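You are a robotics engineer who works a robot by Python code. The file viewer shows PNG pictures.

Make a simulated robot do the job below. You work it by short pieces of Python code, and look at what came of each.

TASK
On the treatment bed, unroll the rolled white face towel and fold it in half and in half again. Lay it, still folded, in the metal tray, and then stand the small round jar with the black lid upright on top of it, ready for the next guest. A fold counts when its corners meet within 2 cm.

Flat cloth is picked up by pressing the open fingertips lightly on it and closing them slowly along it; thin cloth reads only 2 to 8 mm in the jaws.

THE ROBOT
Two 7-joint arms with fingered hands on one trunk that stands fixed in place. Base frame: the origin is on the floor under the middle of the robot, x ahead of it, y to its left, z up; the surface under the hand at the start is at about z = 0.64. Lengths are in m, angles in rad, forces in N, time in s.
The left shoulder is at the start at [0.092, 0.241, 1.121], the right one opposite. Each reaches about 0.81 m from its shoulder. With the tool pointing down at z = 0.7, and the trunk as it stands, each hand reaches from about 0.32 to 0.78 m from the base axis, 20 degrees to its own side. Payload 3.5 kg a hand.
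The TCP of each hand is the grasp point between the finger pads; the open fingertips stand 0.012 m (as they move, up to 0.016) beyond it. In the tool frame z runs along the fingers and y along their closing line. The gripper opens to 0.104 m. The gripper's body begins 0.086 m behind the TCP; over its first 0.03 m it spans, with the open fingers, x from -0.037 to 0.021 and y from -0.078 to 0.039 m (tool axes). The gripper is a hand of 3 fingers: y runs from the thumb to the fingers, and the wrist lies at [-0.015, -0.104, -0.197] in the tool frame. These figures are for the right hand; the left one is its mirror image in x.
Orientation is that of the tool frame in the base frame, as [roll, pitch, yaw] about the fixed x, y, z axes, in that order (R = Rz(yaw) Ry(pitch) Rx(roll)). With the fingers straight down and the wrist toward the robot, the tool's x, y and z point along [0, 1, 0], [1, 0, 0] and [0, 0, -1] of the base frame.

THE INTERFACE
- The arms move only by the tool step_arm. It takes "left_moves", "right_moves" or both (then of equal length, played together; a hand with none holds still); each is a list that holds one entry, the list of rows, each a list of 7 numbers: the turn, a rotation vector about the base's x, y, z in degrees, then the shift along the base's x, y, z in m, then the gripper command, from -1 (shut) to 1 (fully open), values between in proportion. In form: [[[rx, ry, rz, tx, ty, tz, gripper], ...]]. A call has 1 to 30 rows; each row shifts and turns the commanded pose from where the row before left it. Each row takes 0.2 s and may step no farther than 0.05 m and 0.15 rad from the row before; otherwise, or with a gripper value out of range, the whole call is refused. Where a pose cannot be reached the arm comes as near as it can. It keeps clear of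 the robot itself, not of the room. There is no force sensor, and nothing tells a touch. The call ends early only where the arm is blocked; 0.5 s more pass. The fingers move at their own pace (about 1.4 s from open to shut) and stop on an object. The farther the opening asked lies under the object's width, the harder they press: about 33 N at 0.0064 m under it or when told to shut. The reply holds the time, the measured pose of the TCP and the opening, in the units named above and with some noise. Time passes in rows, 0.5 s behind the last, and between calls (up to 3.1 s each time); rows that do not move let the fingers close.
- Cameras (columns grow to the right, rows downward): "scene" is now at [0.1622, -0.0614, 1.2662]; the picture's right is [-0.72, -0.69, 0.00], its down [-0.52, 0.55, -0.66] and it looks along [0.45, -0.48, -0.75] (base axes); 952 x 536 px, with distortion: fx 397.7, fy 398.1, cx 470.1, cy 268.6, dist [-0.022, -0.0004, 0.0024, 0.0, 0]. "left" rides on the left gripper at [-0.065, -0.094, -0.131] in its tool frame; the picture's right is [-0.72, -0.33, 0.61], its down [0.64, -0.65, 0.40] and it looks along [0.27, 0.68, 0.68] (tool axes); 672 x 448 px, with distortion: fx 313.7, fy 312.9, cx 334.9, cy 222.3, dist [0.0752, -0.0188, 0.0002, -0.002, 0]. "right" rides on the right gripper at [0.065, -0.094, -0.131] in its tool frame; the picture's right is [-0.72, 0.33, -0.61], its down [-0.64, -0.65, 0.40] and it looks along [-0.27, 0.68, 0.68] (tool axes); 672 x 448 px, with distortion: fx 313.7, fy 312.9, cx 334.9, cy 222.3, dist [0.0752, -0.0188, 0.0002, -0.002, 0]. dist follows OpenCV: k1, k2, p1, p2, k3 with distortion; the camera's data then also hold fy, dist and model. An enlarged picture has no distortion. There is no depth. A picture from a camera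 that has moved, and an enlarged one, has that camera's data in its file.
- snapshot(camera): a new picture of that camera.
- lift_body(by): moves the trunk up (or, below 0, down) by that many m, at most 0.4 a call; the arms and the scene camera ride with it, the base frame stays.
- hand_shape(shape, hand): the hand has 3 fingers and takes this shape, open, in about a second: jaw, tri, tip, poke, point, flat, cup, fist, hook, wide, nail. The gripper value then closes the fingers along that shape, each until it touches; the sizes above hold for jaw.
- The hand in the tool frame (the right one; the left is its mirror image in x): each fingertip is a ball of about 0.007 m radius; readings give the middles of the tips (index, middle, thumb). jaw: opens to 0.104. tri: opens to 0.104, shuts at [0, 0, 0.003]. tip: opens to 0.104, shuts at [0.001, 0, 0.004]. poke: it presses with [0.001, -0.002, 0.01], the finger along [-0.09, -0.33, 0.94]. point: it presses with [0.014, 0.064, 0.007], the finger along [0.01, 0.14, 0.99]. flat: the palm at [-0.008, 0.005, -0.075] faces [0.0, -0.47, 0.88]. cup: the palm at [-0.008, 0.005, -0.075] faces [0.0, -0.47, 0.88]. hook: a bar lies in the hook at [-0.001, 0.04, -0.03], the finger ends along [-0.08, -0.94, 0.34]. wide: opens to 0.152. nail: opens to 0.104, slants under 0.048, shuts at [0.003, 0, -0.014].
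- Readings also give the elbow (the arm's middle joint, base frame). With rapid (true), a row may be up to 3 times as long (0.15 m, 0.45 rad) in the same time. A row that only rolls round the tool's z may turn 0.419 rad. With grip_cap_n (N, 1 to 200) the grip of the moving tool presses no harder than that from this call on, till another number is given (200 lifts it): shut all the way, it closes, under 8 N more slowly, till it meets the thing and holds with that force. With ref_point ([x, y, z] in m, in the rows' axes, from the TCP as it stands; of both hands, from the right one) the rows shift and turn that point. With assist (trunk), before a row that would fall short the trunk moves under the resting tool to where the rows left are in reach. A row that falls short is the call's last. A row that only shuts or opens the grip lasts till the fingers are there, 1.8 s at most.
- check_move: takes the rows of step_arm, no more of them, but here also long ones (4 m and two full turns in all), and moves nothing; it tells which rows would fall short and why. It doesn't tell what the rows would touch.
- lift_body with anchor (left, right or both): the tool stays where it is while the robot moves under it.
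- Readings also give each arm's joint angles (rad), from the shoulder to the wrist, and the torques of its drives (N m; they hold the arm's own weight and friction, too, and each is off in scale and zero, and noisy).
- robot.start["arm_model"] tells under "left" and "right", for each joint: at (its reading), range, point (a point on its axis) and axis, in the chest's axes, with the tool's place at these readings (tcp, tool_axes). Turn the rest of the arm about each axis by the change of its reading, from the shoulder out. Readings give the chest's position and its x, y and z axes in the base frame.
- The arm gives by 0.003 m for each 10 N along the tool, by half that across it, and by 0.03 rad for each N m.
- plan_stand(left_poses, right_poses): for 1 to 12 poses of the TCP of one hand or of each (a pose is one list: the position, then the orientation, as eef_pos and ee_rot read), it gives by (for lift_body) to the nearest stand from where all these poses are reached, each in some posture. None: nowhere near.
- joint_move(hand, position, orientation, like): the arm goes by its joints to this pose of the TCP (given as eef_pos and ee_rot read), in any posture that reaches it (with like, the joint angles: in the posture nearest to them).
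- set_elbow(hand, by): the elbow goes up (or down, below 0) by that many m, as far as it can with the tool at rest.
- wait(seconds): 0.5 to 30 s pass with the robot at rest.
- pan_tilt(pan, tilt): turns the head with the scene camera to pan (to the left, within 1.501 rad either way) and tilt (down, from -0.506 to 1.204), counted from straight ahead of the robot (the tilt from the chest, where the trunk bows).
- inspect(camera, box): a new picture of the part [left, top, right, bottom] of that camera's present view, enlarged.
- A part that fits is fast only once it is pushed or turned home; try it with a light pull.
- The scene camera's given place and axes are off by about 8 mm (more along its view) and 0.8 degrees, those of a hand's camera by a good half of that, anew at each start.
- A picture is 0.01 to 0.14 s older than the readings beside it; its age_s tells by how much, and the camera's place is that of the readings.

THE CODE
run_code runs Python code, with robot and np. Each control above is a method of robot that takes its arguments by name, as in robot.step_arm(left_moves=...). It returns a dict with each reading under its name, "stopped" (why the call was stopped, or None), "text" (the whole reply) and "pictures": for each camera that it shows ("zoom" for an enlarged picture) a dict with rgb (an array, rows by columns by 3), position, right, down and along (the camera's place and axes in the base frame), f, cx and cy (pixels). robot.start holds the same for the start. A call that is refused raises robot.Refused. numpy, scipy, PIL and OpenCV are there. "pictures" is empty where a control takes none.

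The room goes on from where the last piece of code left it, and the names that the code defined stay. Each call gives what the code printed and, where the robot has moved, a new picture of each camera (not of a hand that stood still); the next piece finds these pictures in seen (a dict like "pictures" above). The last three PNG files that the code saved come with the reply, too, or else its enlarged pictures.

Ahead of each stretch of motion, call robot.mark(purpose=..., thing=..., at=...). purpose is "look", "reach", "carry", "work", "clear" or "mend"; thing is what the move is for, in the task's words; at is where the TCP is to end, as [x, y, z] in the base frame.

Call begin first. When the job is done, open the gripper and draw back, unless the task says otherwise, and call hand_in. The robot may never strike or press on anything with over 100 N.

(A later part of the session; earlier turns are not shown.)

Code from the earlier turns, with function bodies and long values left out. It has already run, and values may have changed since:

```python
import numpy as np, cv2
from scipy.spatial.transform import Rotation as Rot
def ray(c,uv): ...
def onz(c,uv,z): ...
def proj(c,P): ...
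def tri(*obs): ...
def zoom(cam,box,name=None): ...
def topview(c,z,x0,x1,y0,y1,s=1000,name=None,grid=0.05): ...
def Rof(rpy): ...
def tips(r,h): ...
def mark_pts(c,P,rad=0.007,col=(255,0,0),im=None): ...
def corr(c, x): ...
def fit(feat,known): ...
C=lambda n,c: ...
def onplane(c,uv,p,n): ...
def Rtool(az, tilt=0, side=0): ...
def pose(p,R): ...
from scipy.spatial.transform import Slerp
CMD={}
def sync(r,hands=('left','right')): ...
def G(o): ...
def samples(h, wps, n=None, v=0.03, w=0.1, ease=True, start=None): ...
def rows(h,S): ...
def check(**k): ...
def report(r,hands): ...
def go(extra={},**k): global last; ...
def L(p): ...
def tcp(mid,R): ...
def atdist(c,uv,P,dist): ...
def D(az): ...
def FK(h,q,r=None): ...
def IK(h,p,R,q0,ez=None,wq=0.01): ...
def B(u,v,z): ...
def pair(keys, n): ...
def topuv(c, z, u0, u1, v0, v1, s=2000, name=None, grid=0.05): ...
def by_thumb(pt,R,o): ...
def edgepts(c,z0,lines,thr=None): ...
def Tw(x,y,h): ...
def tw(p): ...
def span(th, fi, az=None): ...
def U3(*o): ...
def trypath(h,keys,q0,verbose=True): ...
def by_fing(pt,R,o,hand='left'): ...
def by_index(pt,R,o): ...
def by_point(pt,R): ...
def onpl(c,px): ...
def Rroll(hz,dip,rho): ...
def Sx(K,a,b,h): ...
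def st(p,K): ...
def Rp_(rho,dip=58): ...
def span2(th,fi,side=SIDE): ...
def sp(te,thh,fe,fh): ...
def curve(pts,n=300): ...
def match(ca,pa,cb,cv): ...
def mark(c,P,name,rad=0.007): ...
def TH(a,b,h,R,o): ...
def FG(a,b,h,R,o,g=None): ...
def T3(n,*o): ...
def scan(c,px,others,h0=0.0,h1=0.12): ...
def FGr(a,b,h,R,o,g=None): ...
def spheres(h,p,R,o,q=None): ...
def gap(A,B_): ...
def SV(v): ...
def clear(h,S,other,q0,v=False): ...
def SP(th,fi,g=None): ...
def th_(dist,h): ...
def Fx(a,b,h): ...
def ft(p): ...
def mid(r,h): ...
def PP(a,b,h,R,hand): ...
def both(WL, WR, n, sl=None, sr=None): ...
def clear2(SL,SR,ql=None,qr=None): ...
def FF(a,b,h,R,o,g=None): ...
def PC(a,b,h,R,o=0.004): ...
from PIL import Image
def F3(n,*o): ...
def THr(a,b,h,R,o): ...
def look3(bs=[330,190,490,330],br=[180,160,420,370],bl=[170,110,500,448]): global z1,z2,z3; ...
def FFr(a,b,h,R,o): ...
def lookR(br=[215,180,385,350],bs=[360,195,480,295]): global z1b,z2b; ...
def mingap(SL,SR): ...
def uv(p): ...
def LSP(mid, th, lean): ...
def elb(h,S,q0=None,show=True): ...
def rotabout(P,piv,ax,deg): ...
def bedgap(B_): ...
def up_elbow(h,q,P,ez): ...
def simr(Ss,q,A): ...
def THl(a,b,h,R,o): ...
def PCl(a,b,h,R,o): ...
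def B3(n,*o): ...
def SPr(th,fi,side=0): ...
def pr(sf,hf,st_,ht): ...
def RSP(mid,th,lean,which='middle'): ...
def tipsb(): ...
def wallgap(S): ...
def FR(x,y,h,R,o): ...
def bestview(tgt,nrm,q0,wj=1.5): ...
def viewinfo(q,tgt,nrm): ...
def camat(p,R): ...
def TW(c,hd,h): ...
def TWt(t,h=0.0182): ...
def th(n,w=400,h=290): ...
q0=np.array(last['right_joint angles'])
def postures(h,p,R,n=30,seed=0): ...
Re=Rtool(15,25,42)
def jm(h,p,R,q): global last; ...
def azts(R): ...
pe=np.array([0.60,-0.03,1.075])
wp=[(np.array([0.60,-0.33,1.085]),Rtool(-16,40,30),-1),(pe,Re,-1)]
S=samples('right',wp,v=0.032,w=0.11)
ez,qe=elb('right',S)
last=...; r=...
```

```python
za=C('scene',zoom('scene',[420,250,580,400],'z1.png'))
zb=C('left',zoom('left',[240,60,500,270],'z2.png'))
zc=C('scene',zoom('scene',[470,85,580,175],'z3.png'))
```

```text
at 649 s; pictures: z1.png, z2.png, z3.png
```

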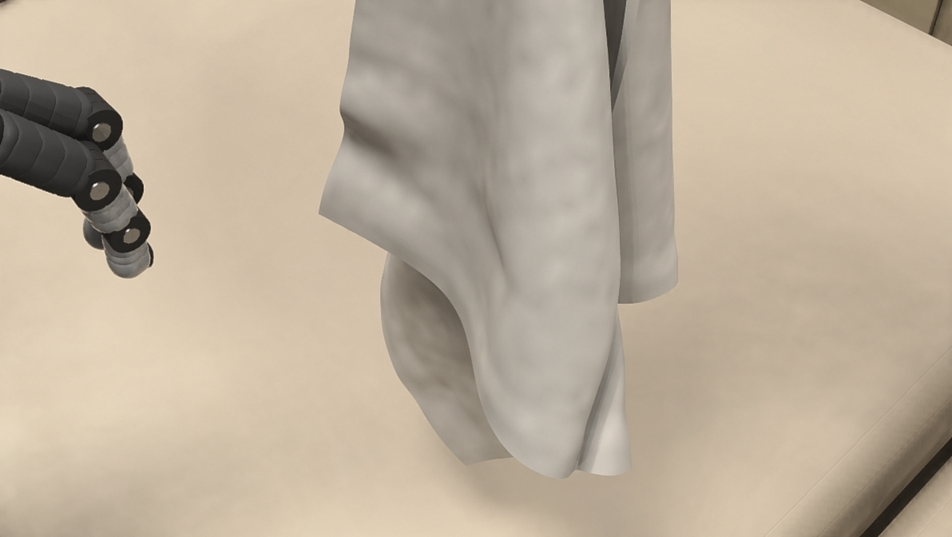

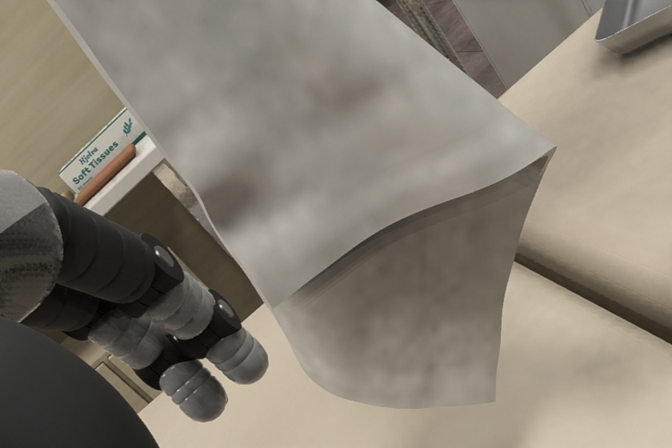

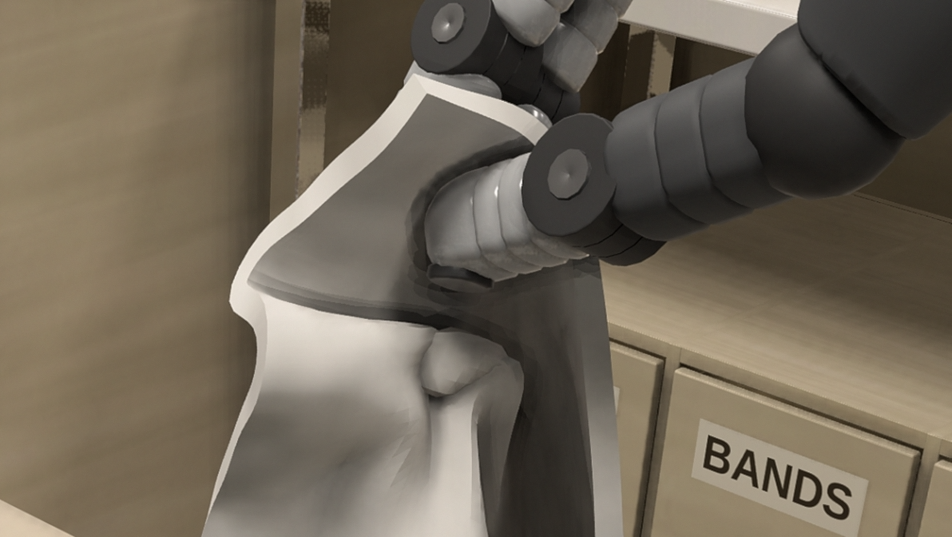

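```python
k2=B3('K2',(za,(319,213)),(zb,(273,307)))
cv1=curve([(319,213),(328,180),(344,135),(340,108),(350,50),(357,0)])
cv2_=curve([(319,213),(360,238),(400,260),(435,282),(458,308),(472,360),(482,410),(510,455),(565,478)])
E1=[];E2=[]
for px in [(250,282),(225,250),(205,212),(180,178),(150,135)]:
    a=scan(zb,px,[(za,cv1)],0.1,0.35);print('far edge',np.round(a[0]-k2,4),a[1]);E1.append(a[0])
for px in [(310,282),(350,252),(400,222),(470,192),(555,148)]:
    a=scan(zb,px,[(za,cv2_)],0.05,0.35);print('low edge',np.round(a[0]-k2,4),a[1]);E2.append(a[0])
k1=B3('K1',(za,(468,465)),(zb,(496,402)))
print(tips(last,'left'),azts(CMD['left'][1]),last['left_joint angles'])
```

```text
K2 [0.6053 0.0373 0.826 ] [0.0, 0.0]
far edge [ 0.0041 -0.0035  0.0127] 0.0003
far edge [ 0.0073 -0.008   0.0282] 0.0001
far edge [ 0.002  -0.0091  0.0457] 0.0007
far edge [ 0.0009 -0.0104  0.0617] 0.0004
far edge [ 0.0019 -0.0146  0.0802] 0.002
low edge [-0.0084 -0.0168 -0.0048] 0.0001
low edge [-0.0182 -0.0366 -0.0093] 0.0002
low edge [-0.0366 -0.0514 -0.0128] 0.0002
low edge [-0.0668 -0.0575 -0.0153] 0.0001
low edge [-0.0912 -0.0849 -0.0258] 0.0005
K1 [ 0.596  -0.0223  0.6894] [0.0008, 0.0008]
[[0.5575 0.0969 0.8506]
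 [0.572  0.1069 0.8492]
 [0.5192 0.1546 0.8229]] [-50.   21.9  -5.1] [1.162, 1.011, -0.855, 2.131, 1.3, -0.789, 0.093]
at 649 s; pictures: none, as the robot has not moved
```

```python
Ml=k2+np.array([0.0055,-0.0055,0.019])+np.array([-0.0087,-0.0175,-0.005])+np.array([0.002,-0.001,0])
Rl1=Rtool(-12,-4,-62);pl1=tcp(Ml,Rl1)
wp=[(pl1-0.055*Rl1[:,2],Rtool(-18,0,-52),G(0.042)),(pl1,Rl1,G(0.034))]
S=samples('left',wp,v=0.018,w=0.11);print(len(S));ez,qe=elb('left',S)
r=check(left=S);mg=mingap(S,[CMD['right']]*len(S))
if 'every row' in r['text'] and ez>0.78:
    robot.mark(purpose='mend',thing='white face towel: second corner',at=[float(x) for x in pl1])
    go(left=S)
    za=C('scene',zoom('scene',[400,250,520,345],'z1.png'))
    zb=C('left',zoom('left',[250,170,470,370],'z2.png'))
```

```text
15
left elbow min z 0.872 end [0.34  0.395 0.872] wrist min z 0.928 q [ 1.18  0.61 -0.89  1.69  1.42 -0.74  0.9 ] err 0.0000
every row is in reach
left fingertips at the last pose, as now bent (base frame): [[0.639, 0.001, 0.844], [0.64, 0.009, 0.828], [0.567, 0.021, 0.843]]
gap 0.156 jar 0.223
left pos [0.6031 0.0143 0.8427] err mm [-1.7 -2.   1.1] rot err [ 0.1  0.3 -0.3] open 0.0344 
   q [1.192, 0.611, -0.888, 1.703, 1.41, -0.754, 0.922] tau [11.38, 1.49, 6.7, 2.53, 0.35, 0.9, -0.38] elbow [0.3441, 0.3949, 0.8687]
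t 652.0 stopped None chest [0.1129, 0.0007, 1.0284] []
at 654 s; pictures: scene, left, z1.png, z2.png
```

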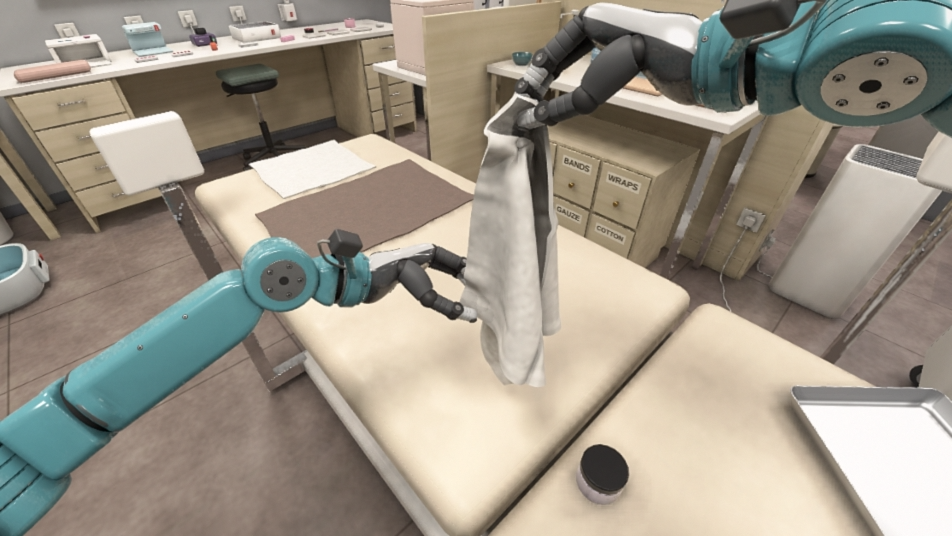

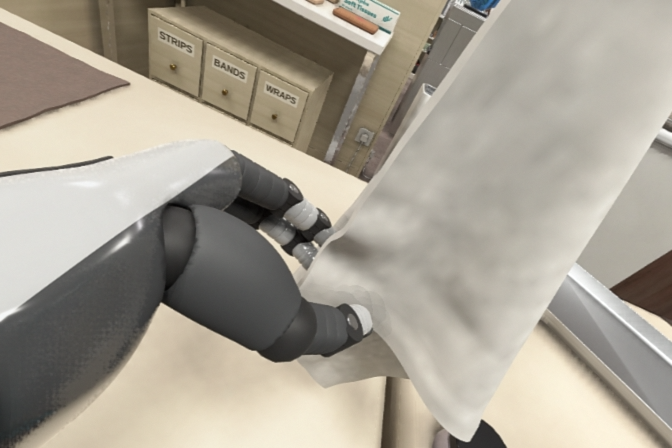

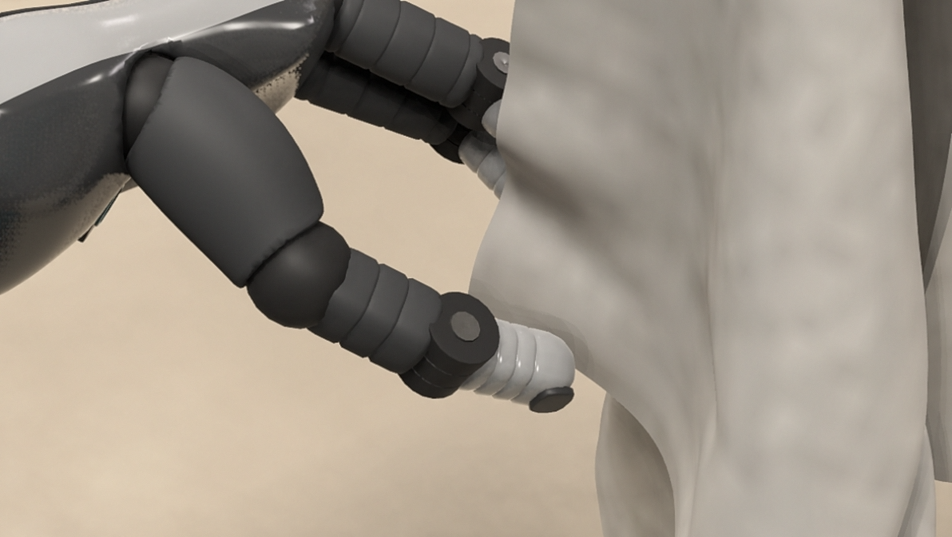

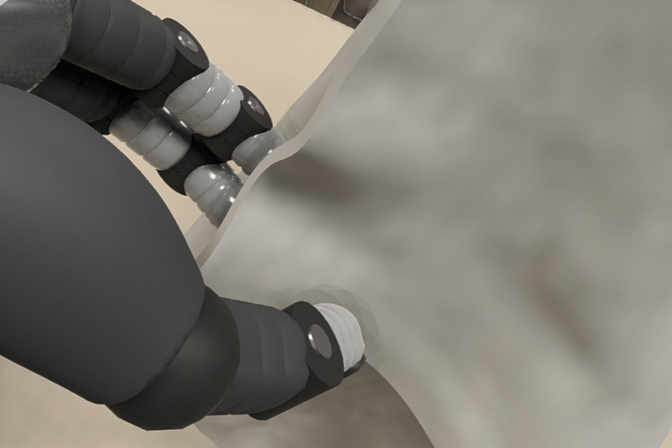

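```python
pm_=np.array(last['left_eef_pos'])+0.0035*Rl1[:,2]
print(proj(za,pm_),proj(zb,pm_),proj(za,k2))
k2n=onz(za,(465,305),k2[2]);print(k2n,Rl1.T@(k2n-pm_))
cv1=curve([(468,290),(480,245),(500,200),(505,170),(497,135),(505,80),(514,0)])
for px in [(215,250),(240,195),(265,165),(300,145),(330,90)]:
    a=scan(zb,px,[(za,cv1)],0.1,0.35);print('far edge (tool)',np.round(Rl1.T@(a[0]-pm_),4),a[1])
cv2_=curve([(465,305),(578,372),(606,392),(650,430),(668,470),(675,537)])
for px in [(372,365),(400,395),(430,440)]:
    a=scan(zb,px,[(za,cv2_)],0.1,0.35);print('low edge (tool)',np.round(Rl1.T@(a[0]-pm_),4),a[1])
```

```text
[[568.54   296.5902]] [[296.3032 242.5914]] [[454.0516 332.2263]]
[0.6142 0.0354 0.826 ] [ 0.0251  0.0076 -0.0162]
far edge (tool) [ 0.01   -0.0015 -0.0199] 0.0
far edge (tool) [-0.0034  0.003  -0.0233] 0.0002
far edge (tool) [-0.0133  0.0024 -0.0258] 0.0002
far edge (tool) [-0.0238 -0.0027 -0.0287] 0.0001
far edge (tool) [-0.0376 -0.0044 -0.0367] 0.0001
low edge (tool) [ 0.0134 -0.0186  0.0391] 0.0002
low edge (tool) [ 0.0106 -0.0289  0.0407] 0.0001
low edge (tool) [ 0.0092 -0.0418  0.042 ] 0.0026
at 654 s; pictures: none, as the robot has not moved
```

```python
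S=samples('left',[(pl1,Rl1,-1.0)],n=5,ease=False);S+=[S[-1]]*3
robot.mark(purpose='mend',thing='white face towel: second corner',at=[float(x) for x in pl1])
go(left=S,extra=dict(grip_cap_n=8));print(last['left_fingertips'])
def swing(cen,dirv,dist,RL,RR,n,via=None):
    pl,Rl0,gl=CMD['left'];pr,Rr0,gr=CMD['right'];d0=pl-pr;l0=np.linalg.norm(d0);d0=d0/l0;dirv=np.array(dirv,float);dirv/=np.linalg.norm(dirv)
    uu=np.linspace(0,1,2001);sp=np.minimum(1,np.minimum(uu,1-uu)/0.25+0.05);cc=np.r_[0,np.cumsum((sp[1:]+sp[:-1])/2)];T_=np.interp(np.arange(1,n+1)/n,uu,cc/cc[-1]).clip(0,1)
    ax=np.cross(d0,dirv);an=np.arctan2(np.linalg.norm(ax),d0@dirv);ax=ax/(np.linalg.norm(ax)+1e-12)
    sl=Slerp([0,1],Rot.from_matrix([Rl0,RL]));sr=Slerp([0,1],Rot.from_matrix([Rr0,RR]));SL=[];SR=[]
    for t in T_:
        c=(pl+pr)/2*(1-t)+np.array(cen)*t;d=Rot.from_rotvec(ax*an*t).apply(d0)*(l0+(dist-l0)*min(1,t*3 if dist<l0 else t))
        SL.append((c+d/2,sl(t).as_matrix(),gl));SR.append((c-d/2,sr(t).as_matrix(),gr))
    return SL,SR
cen=np.array([0.585,0.01,0.985]);hdP=10
SL,SR=swing(cen,D(hdP+90),0.226,Rtool(hdP-4,8,-48),Rtool(hdP+4,12,62),14)
ez1,_=elb('left',SL);ez2,_=elb('right',SR);mg=mingap(SL,SR);r=check(left=SL,right=SR)
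if 'every row' in r['text'] and min(ez1,ez2)>0.78 and last['left_opening']<0.0065:
    robot.mark(purpose='mend',thing='white face towel: pull the snag out',at=[float(x) for x in SR[-1][0]])
    go(left=SL,right=SR)
    za=C('scene',zoom('scene',[340,130,640,420],'z1.png'))
    zb=C('right',zoom('right',[220,230,400,390],'z2.png'))
    zc=C('left',zoom('left',[270,230,450,390],'z3.png'))
```

```text
left pos [0.6035 0.0144 0.8422] err mm [-1.3 -1.9  0.6] rot err [ 0.2  0.3 -0.3] open 0.0088 
   q [1.192, 0.611, -0.888, 1.703, 1.41, -0.754, 0.92] tau [11.89, 1.97, 6.83, 2.73, 0.38, 0.84, -0.34] elbow [0.3441, 0.3949, 0.8687]
t 657.4 stopped None chest [0.1133, 0.0007, 1.0283] []
[[-0.0059, 0.0076, 0.0031], [0.0112, 0.0092, 0.0033], [0.0002, -0.0076, 0.0006]]
left elbow min z 0.870 end [0.31  0.475 0.95 ] wrist min z 0.930 q [ 1.39  0.95 -0.7   2.24  1.06 -1.12  1.5 ] err 0.0000
right elbow min z 1.009 end [ 0.317 -0.48   1.009] wrist min z 1.041 q [ 1.79  1.01 -1.37  1.8   2.19 -0.46  0.43] err 0.0000
gap 0.159 jar 0.228
every row is in reach
left fingertips at the last pose, as now bent (base frame): [[0.572, 0.115, 0.989], [0.575, 0.126, 0.977], [0.557, 0.119, 0.984]]
right fingertips at the last pose, as now bent (base frame): [[0.609, -0.093, 0.99], [0.614, -0.102, 0.976], [0.598, -0.101, 0.982]]
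at 657 s; pictures: scene, left
```

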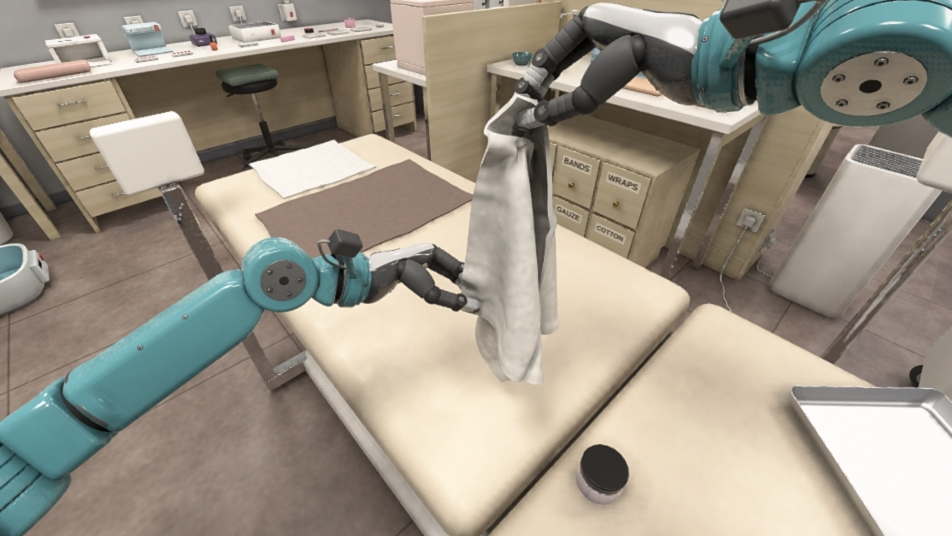

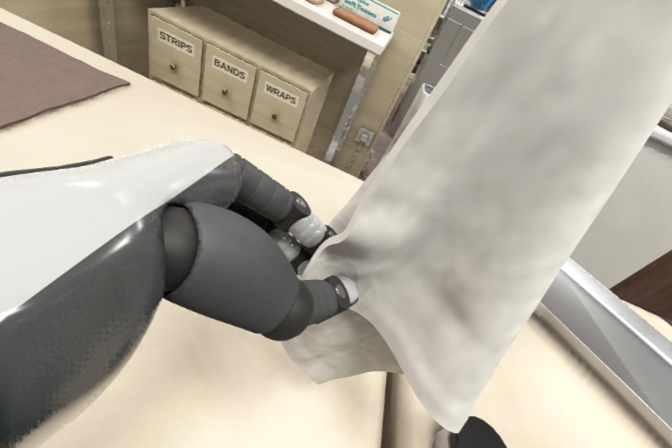

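```python
za=C('scene',zoom('scene',[435,270,505,330],'z1.png'))
zb=C('left',zoom('left',[270,210,400,340],'z2.png'))
r=robot.snapshot(camera='left');print(r['left_opening'],r['left_fingertips'],r['right_opening'],r['right_fingertips'])
```

```text
Traceback (most recent call last):
  File "code444", line 4, in <module>
    r=robot.snapshot(camera='left');print(r['left_opening'],r['left_fingertips'],r['right_opening'],r['right_fingertips'])
                                          ~^^^^^^^^^^^^^^^^
KeyError: 'left_opening'
at 657 s; pictures: z1.png, z2.png
```

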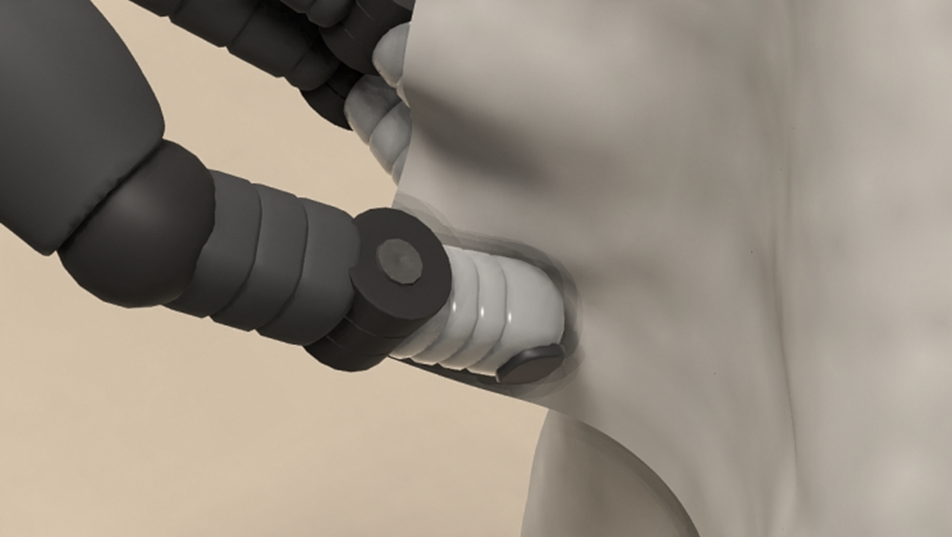

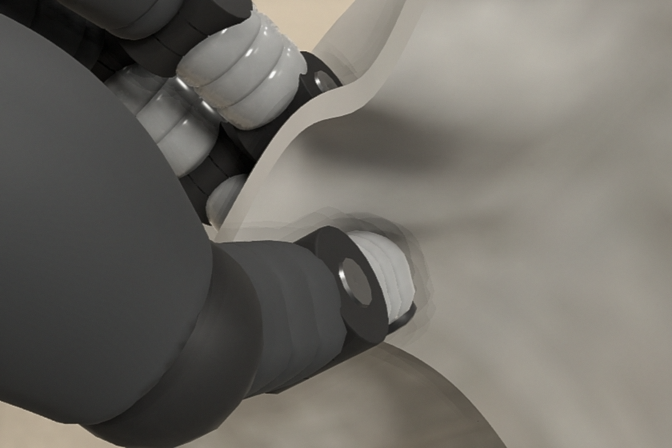

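```python
robot.mark(purpose='mend',thing='white face towel: pull the snag out',at=[float(x) for x in SR[-1][0]])
go(left=SL,right=SR);print(last['left_fingertips'],last['right_fingertips'])
za=C('scene',zoom('scene',[340,130,640,420],'z1.png'))
zb=C('right',zoom('right',[220,230,400,390],'z2.png'))
zc=C('left',zoom('left',[270,230,450,390],'z3.png'))
```

```text
left pos [0.5641 0.1191 0.9867] err mm [-1.3 -2.2  1.7] rot err [0.1 0.1 0.2] open 0.0089 
   q [1.375, 0.935, -0.698, 2.232, 1.052, -1.129, 1.496] tau [10.12, 2.55, 6.48, 0.48, -0.39, 0.72, -0.26] elbow [0.3103, 0.4727, 0.9489]
right pos [ 0.6047 -0.1009  0.9848] err mm [ 0.1  0.4 -0.2] rot err [-0.  -0.3 -0.1] open 0.0041 
   q [1.772, 1.002, -1.372, 1.789, 2.189, -0.45, 0.419] tau [12.78, 0.27, 6.97, 0.27, 0.22, 0.72, 0.03] elbow [0.3153, -0.4786, 1.0107]
t 660.8 stopped None chest [0.1113, -0.0005, 1.0313] []
[[-0.0058, 0.0082, 0.0032], [0.0112, 0.0092, 0.0033], [0.0002, -0.0076, 0.0006]] [[0.0062, 0.0069, 0.0038], [-0.011, 0.0071, 0.0019], [0.0003, -0.0071, 0.0023]]
at 663 s; pictures: scene, right, left, z1.png, z2.png, z3.png
```

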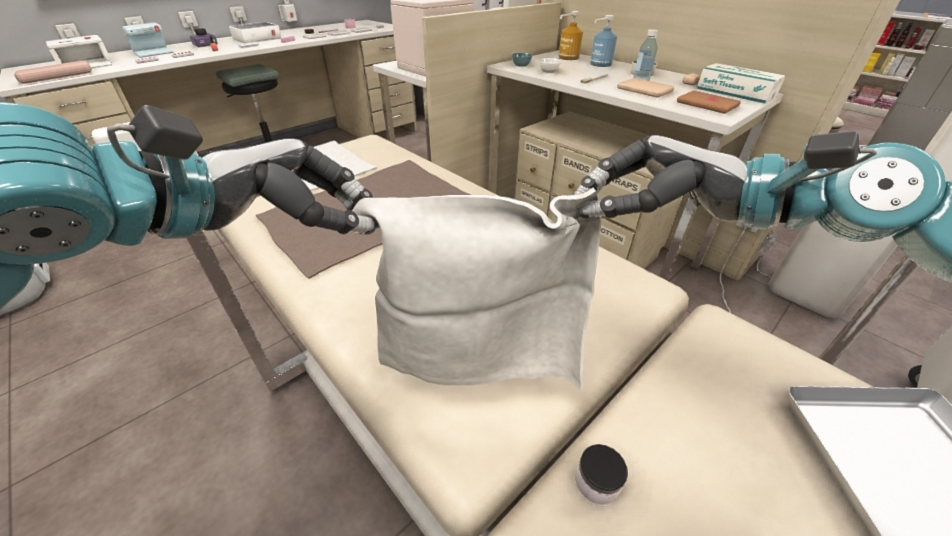

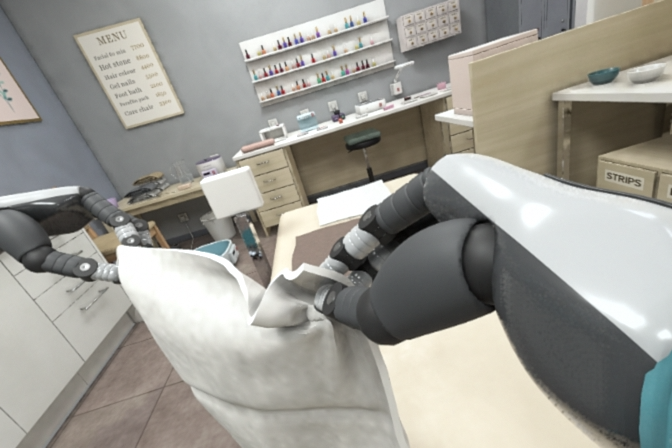

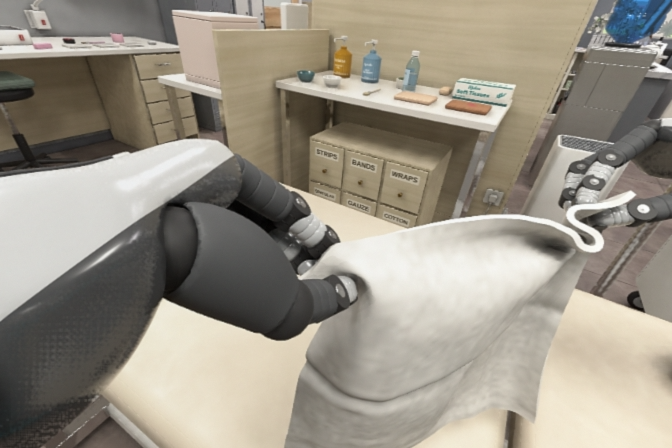

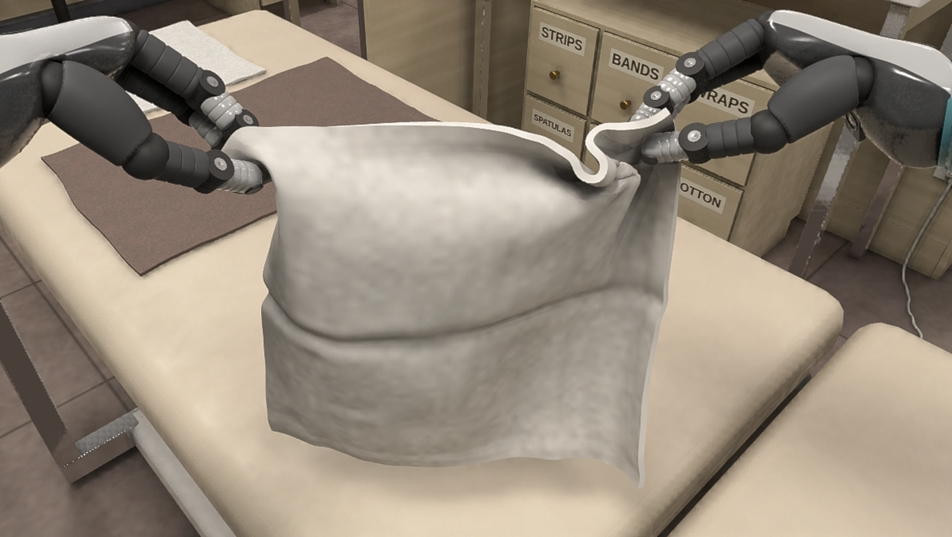

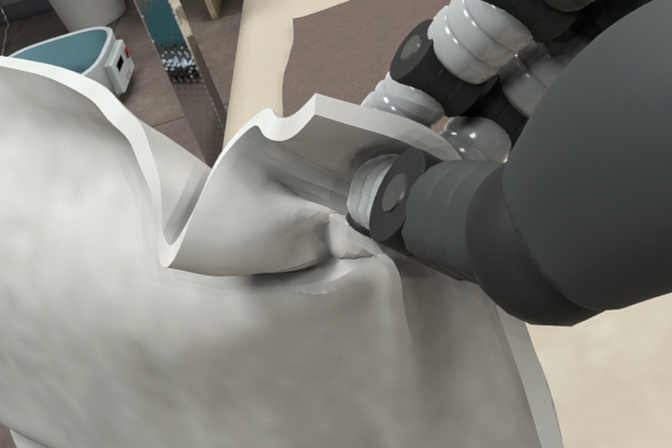

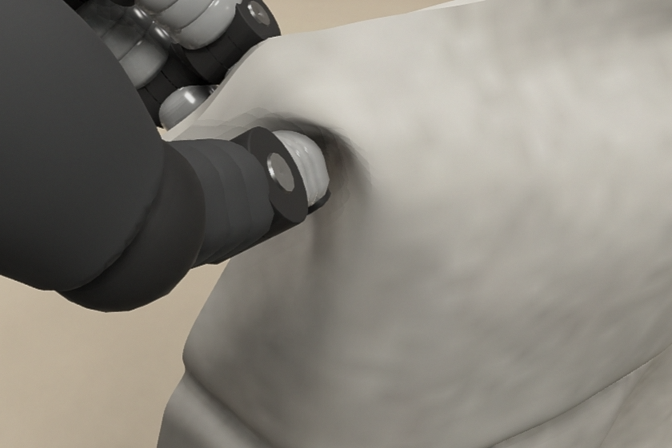

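```python
base_={h:(np.array(last[h+'_joint torques']),np.array(last[h+'_eef_pos'])-CMD[h][0]) for h in('left','right')}
dP=D(hdP+90)
def jac(h,q):
    p0=FK(h,q)[0];return np.array([(FK(h,q+1e-5*np.eye(7)[i])[0]-p0)/1e-5 for i in range(7)])
def pullrep():
    for h,sg in(('left',1),('right',-1)):
        J=jac(h,np.array(last[h+'_joint angles']));dt=np.array(last[h+'_joint torques'])-base_[h][0]
        F=np.linalg.lstsq(J,dt,rcond=None)[0];e=np.array(last[h+'_eef_pos'])-CMD[h][0]-base_[h][1]
        print(h,'F',np.round(F,1),'along %.1f'%(sg*F@dP),'res',np.round(dt-J@F,1),'give mm %.1f'%(-sg*e@dP*1000),'open',last[h+'_opening'],np.round(last[h+'_fingertips'],4).tolist())
    print('span',np.linalg.norm(np.array(last['left_eef_pos'])-last['right_eef_pos']).round(4))
def pull(span,n,cap=None,hold=0):
    RL=CMD['left'][1];RR=CMD['right'][1]
    SL=samples('left',[(cen+dP*span/2,RL,-1.0)],n=n,ease=False);SR=samples('right',[(cen-dP*span/2,RR,-1.0)],n=n,ease=False)
    SL+=[SL[-1]]*hold;SR+=[SR[-1]]*hold
    go(left=SL,right=SR,extra=dict(grip_cap_n=cap) if cap else {});pullrep()
def look_knot():
    global za,zb,zc
    za=C('scene',zoom('scene',[520,170,650,265],'z1.png'));zb=C('right',zoom('right',[220,230,400,390],'z2.png'));zc=C('left',zoom('left',[270,230,450,390],'z3.png'))
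robot.mark(purpose='mend',thing='white face towel: pull the snag out',at=[float(x) for x in cen-dP*0.135])
pull(0.246,5,cap=12)
look_knot()
```

```text
left pos [0.5635 0.1309 0.9849] err mm [-0.1 -0.2 -0.1] rot err [0.1 0.1 0.2] open 0.008 
   q [1.358, 0.972, -0.681, 2.234, 1.084, -1.107, 1.471] tau [9.1, 3.76, 7.04, 0.26, -0.29, 0.8, -0.34] elbow [0.2991, 0.4786, 0.953]
right pos [ 0.6068 -0.1114  0.9837] err mm [ 0.4 -0.3 -1.3] rot err [-0.1  0.2 -0.1] open 0.0042 
   q [1.749, 1.012, -1.342, 1.766, 2.22, -0.485, 0.382] tau [11.7, 0.5, 7.28, -0.3, 0.3, 0.65, -0.05] elbow [0.3111, -0.4823, 1.0058]
t 664.9 stopped None chest [0.1113, -0.0004, 1.0313] []
left F [-1.8  3.2 -0.5] along 3.5 res [-0.7  0.1  0.5 -0.   0.1  0.6  0. ] give mm -1.7 open 0.008 [[-0.0061, 0.0071, 0.0033], [0.0112, 0.0078, 0.0017], [0.0002, -0.0076, 0.0006]]
right F [ 1.  -0.3 -0.9] along 0.5 res [-0.7 -0.1  0.7 -0.1  0.3 -0.1 -0. ] give mm -0.7 open 0.0042 [[0.0072, 0.0075, 0.0032], [-0.011, 0.0053, 0.0022], [0.0003, -0.0063, 0.0016]]
span 0.2461
at 666 s; pictures: scene, right, left, z1.png, z2.png, z3.png
```

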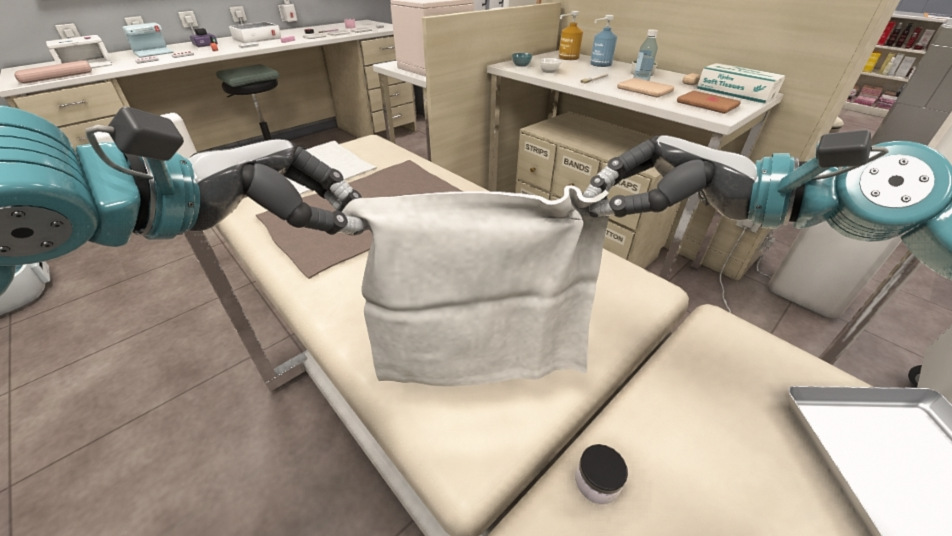

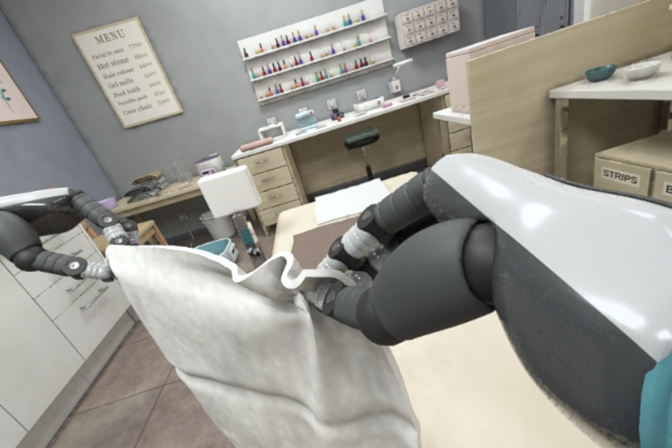

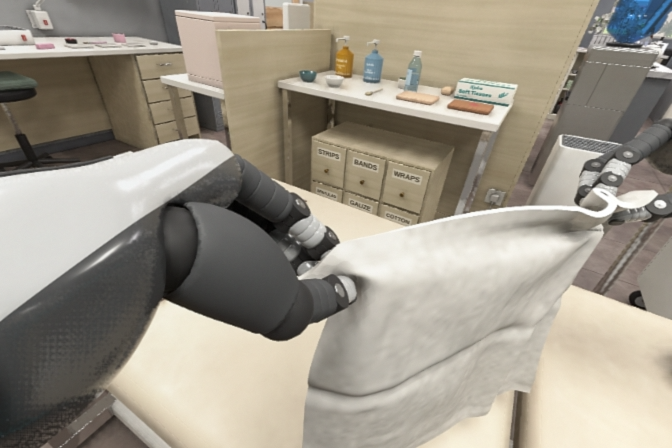

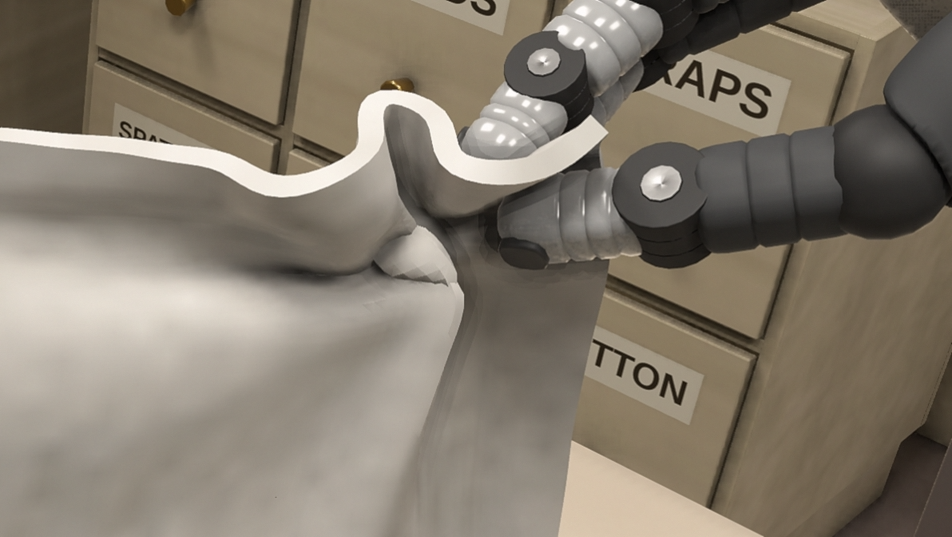

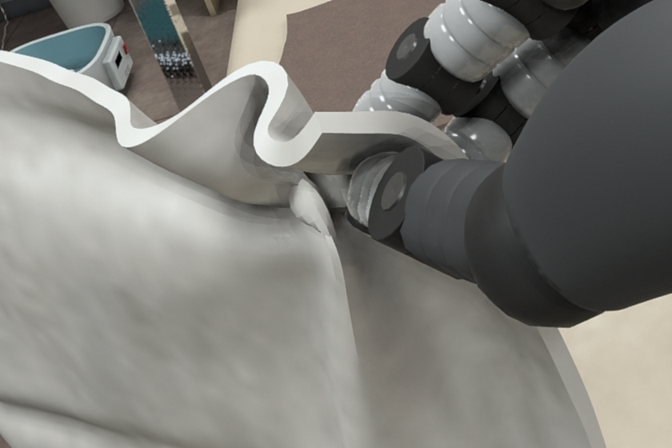

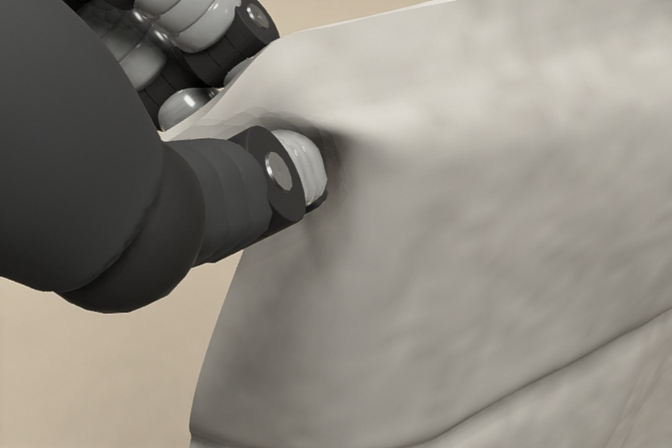

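```python
pull(0.246,2,cap=22) if False else None
RL=CMD['left'][1];RR=CMD['right'][1]
SL=[CMD['left']]*2+samples('left',[(cen+dP*0.129,RL,-1.0)],n=4,ease=False);SR=[CMD['right']]*2+samples('right',[(cen-dP*0.129,RR,-1.0)],n=4,ease=False)
go(left=SL,right=SR,extra=dict(grip_cap_n=22));pullrep()
look_knot()
```

```text
left pos [0.563  0.1355 0.9858] err mm [ 0.4 -1.5  0.8] rot err [0.1 0.1 0.2] open 0.0028 
   q [1.358, 0.991, -0.667, 2.238, 1.105, -1.103, 1.463] tau [9.19, 4.61, 7.2, -0.55, -0.57, 0.44, -0.36] elbow [0.2975, 0.4834, 0.9517]
right pos [ 0.6073 -0.1152  0.9843] err mm [-0.1  1.8 -0.7] rot err [-0.1  0.  -0. ] open 0.0023 
   q [1.782, 1.028, -1.374, 1.766, 2.267, -0.485, 0.349] tau [11.59, 2.43, 7.09, -1.21, 0.02, 0.81, -0.07] elbow [0.3127, -0.4832, 1.0086]
t 667.4 stopped None chest [0.1119, 0.0006, 1.0282] []
left F [-0.9  5.2 -0.6] along 5.3 res [-0.6  0.1  0.5 -0.1  0.2  0.5  0. ] give mm -0.3 open 0.0028 [[-0.0124, 0.0042, 0.003], [0.0107, 0.0045, 0.0017], [-0.0031, -0.0063, 0.0009]]
right F [ 0.6 -4.3 -1.1] along 4.3 res [-0.7  0.   0.6  0.   0.2  0.1 -0. ] give mm 1.5 open 0.0023 [[0.0014, 0.0067, 0.0039], [-0.011, 0.0053, 0.0022], [-0.0025, -0.0056, 0.0019]]
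span 0.2546
at 670 s; pictures: scene, right, left, z1.png, z2.png, z3.png
```

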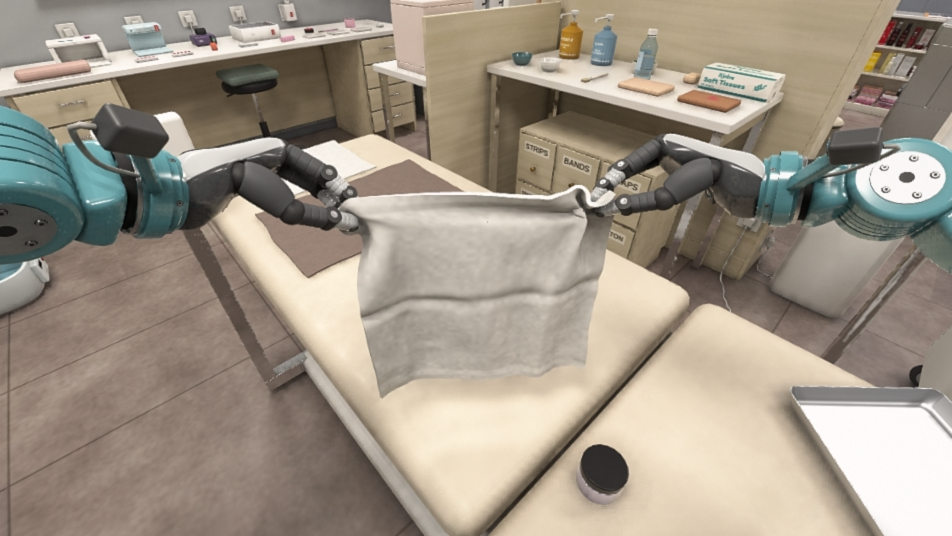

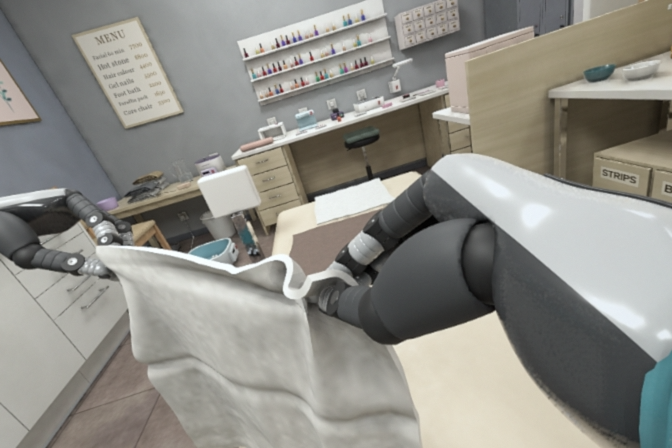

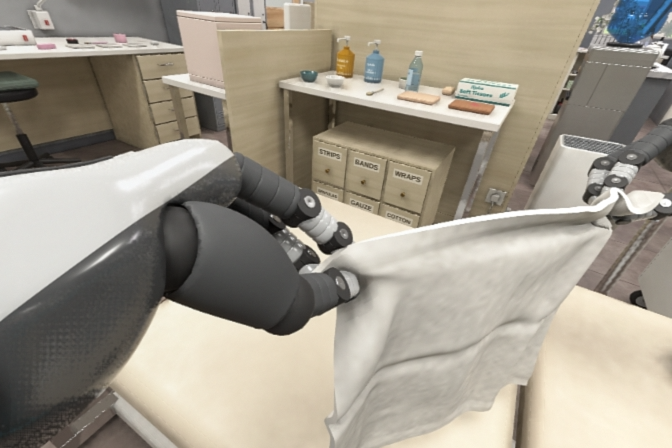

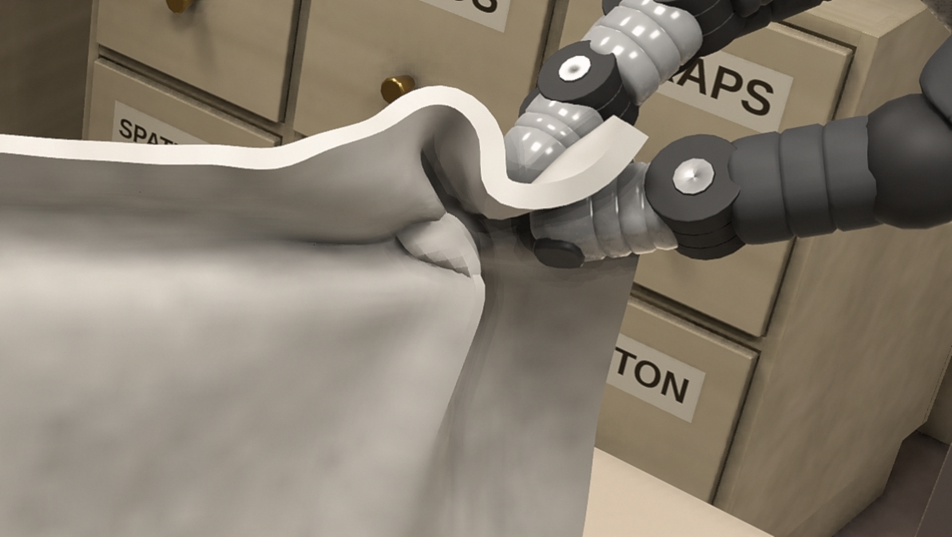

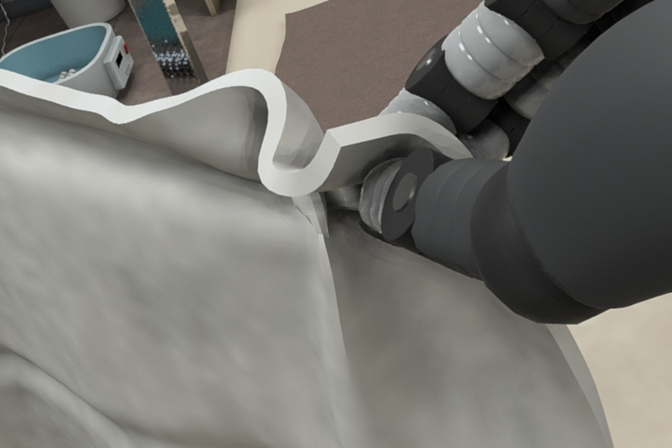

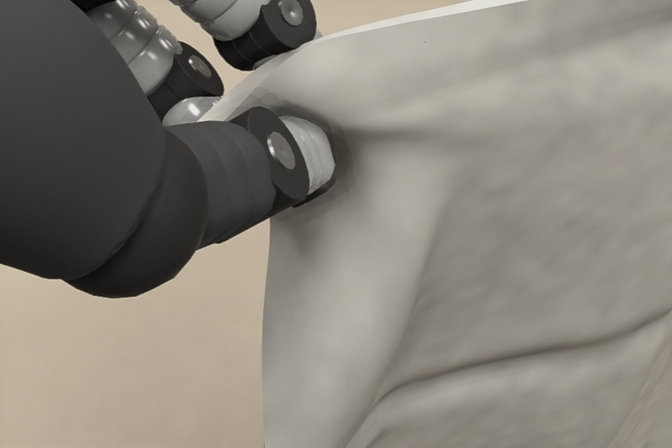

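```python
RL=Rtool(hdP-2,4,-74);RR=Rtool(hdP+2,8,74)
SL=samples('left',[(cen+dP*0.128,RL,-1.0)],n=5);SR=samples('right',[(cen-dP*0.128,RR,-1.0)],n=5)
SL+=samples('left',[(cen+dP*0.136,RL,-1.0)],n=4,ease=False,start=SL[-1]);SR+=samples('right',[(cen-dP*0.136,RR,-1.0)],n=4,ease=False,start=SR[-1])
elb('left',SL);elb('right',SR);r=check(left=SL,right=SR)
if 'every row' in r['text']:
    go(left=SL,right=SR);pullrep()
    za=C('scene',zoom('scene',[530,160,660,255],'z1.png'));zb=C('right',zoom('right',[220,230,400,390],'z2.png'));zc=C('left',zoom('left',[250,200,430,360],'z3.png'))
```

```text
left elbow min z 0.914 end [0.241 0.504 0.92 ] wrist min z 1.018 q [ 0.97  1.11 -0.51  2.23  1.16 -0.57  1.56] err 0.0000
right elbow min z 0.981 end [ 0.306 -0.484  0.981] wrist min z 1.010 q [ 1.6   1.02 -1.23  1.72  2.49 -0.5   0.24] err 0.0000
every row is in reach
left fingertips at the last pose, as now bent (base frame): [[0.565, 0.137, 0.998], [0.566, 0.145, 0.975], [0.555, 0.141, 0.988]]
right fingertips at the last pose, as now bent (base frame): [[0.614, -0.119, 0.987], [0.616, -0.124, 0.975], [0.603, -0.124, 0.982]]
left pos [0.5609 0.1411 0.9848] err mm [-0.5 -2.8 -0.2] rot err [ 0.4  0.2 -0.3] open 0.0022 
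   q [1.002, 1.115, -0.534, 2.236, 1.147, -0.569, 1.588] tau [8.04, 7.85, 8.47, -0.88, -0.28, 0.85, -0.31] elbow [0.2469, 0.5067, 0.9227]
right pos [ 0.6062 -0.1221  0.984 ] err mm [-2.4  1.8 -1. ] rot err [ 0.1 -0.   0.1] open 0.0 
   q [1.6, 1.021, -1.222, 1.731, 2.473, -0.494, 0.251] tau [12.01, 6.47, 7.17, -2.34, -0.03, 1.03, -0.05] elbow [0.3059, -0.486, 0.9807]
t 676.8 stopped None chest [0.1123, -0.0007, 1.0281] []
left F [-14.3  20.9  -1.1] along 23.1 res [-1.1 -0.1  0.5 -0.2  0.3  1.2  0.1] give mm 0.8 open 0.0022 [[-0.0131, 0.0045, 0.0027], [0.0107, 0.0045, 0.0017], [-0.0035, -0.0054, 0.0012]]
right F [ -3.6 -13.9  -0.9] along 13.1 res [-0.2  0.1  0.1  0.2  0.1  0.4  0. ] give mm 1.9 open 0.0 [[0.0101, 0.0052, 0.0039], [-0.0109, 0.0051, 0.0023], [0.0022, -0.0062, 0.0014]]
span 0.2671
at 679 s; pictures: scene, right, left, z1.png, z2.png, z3.png
```

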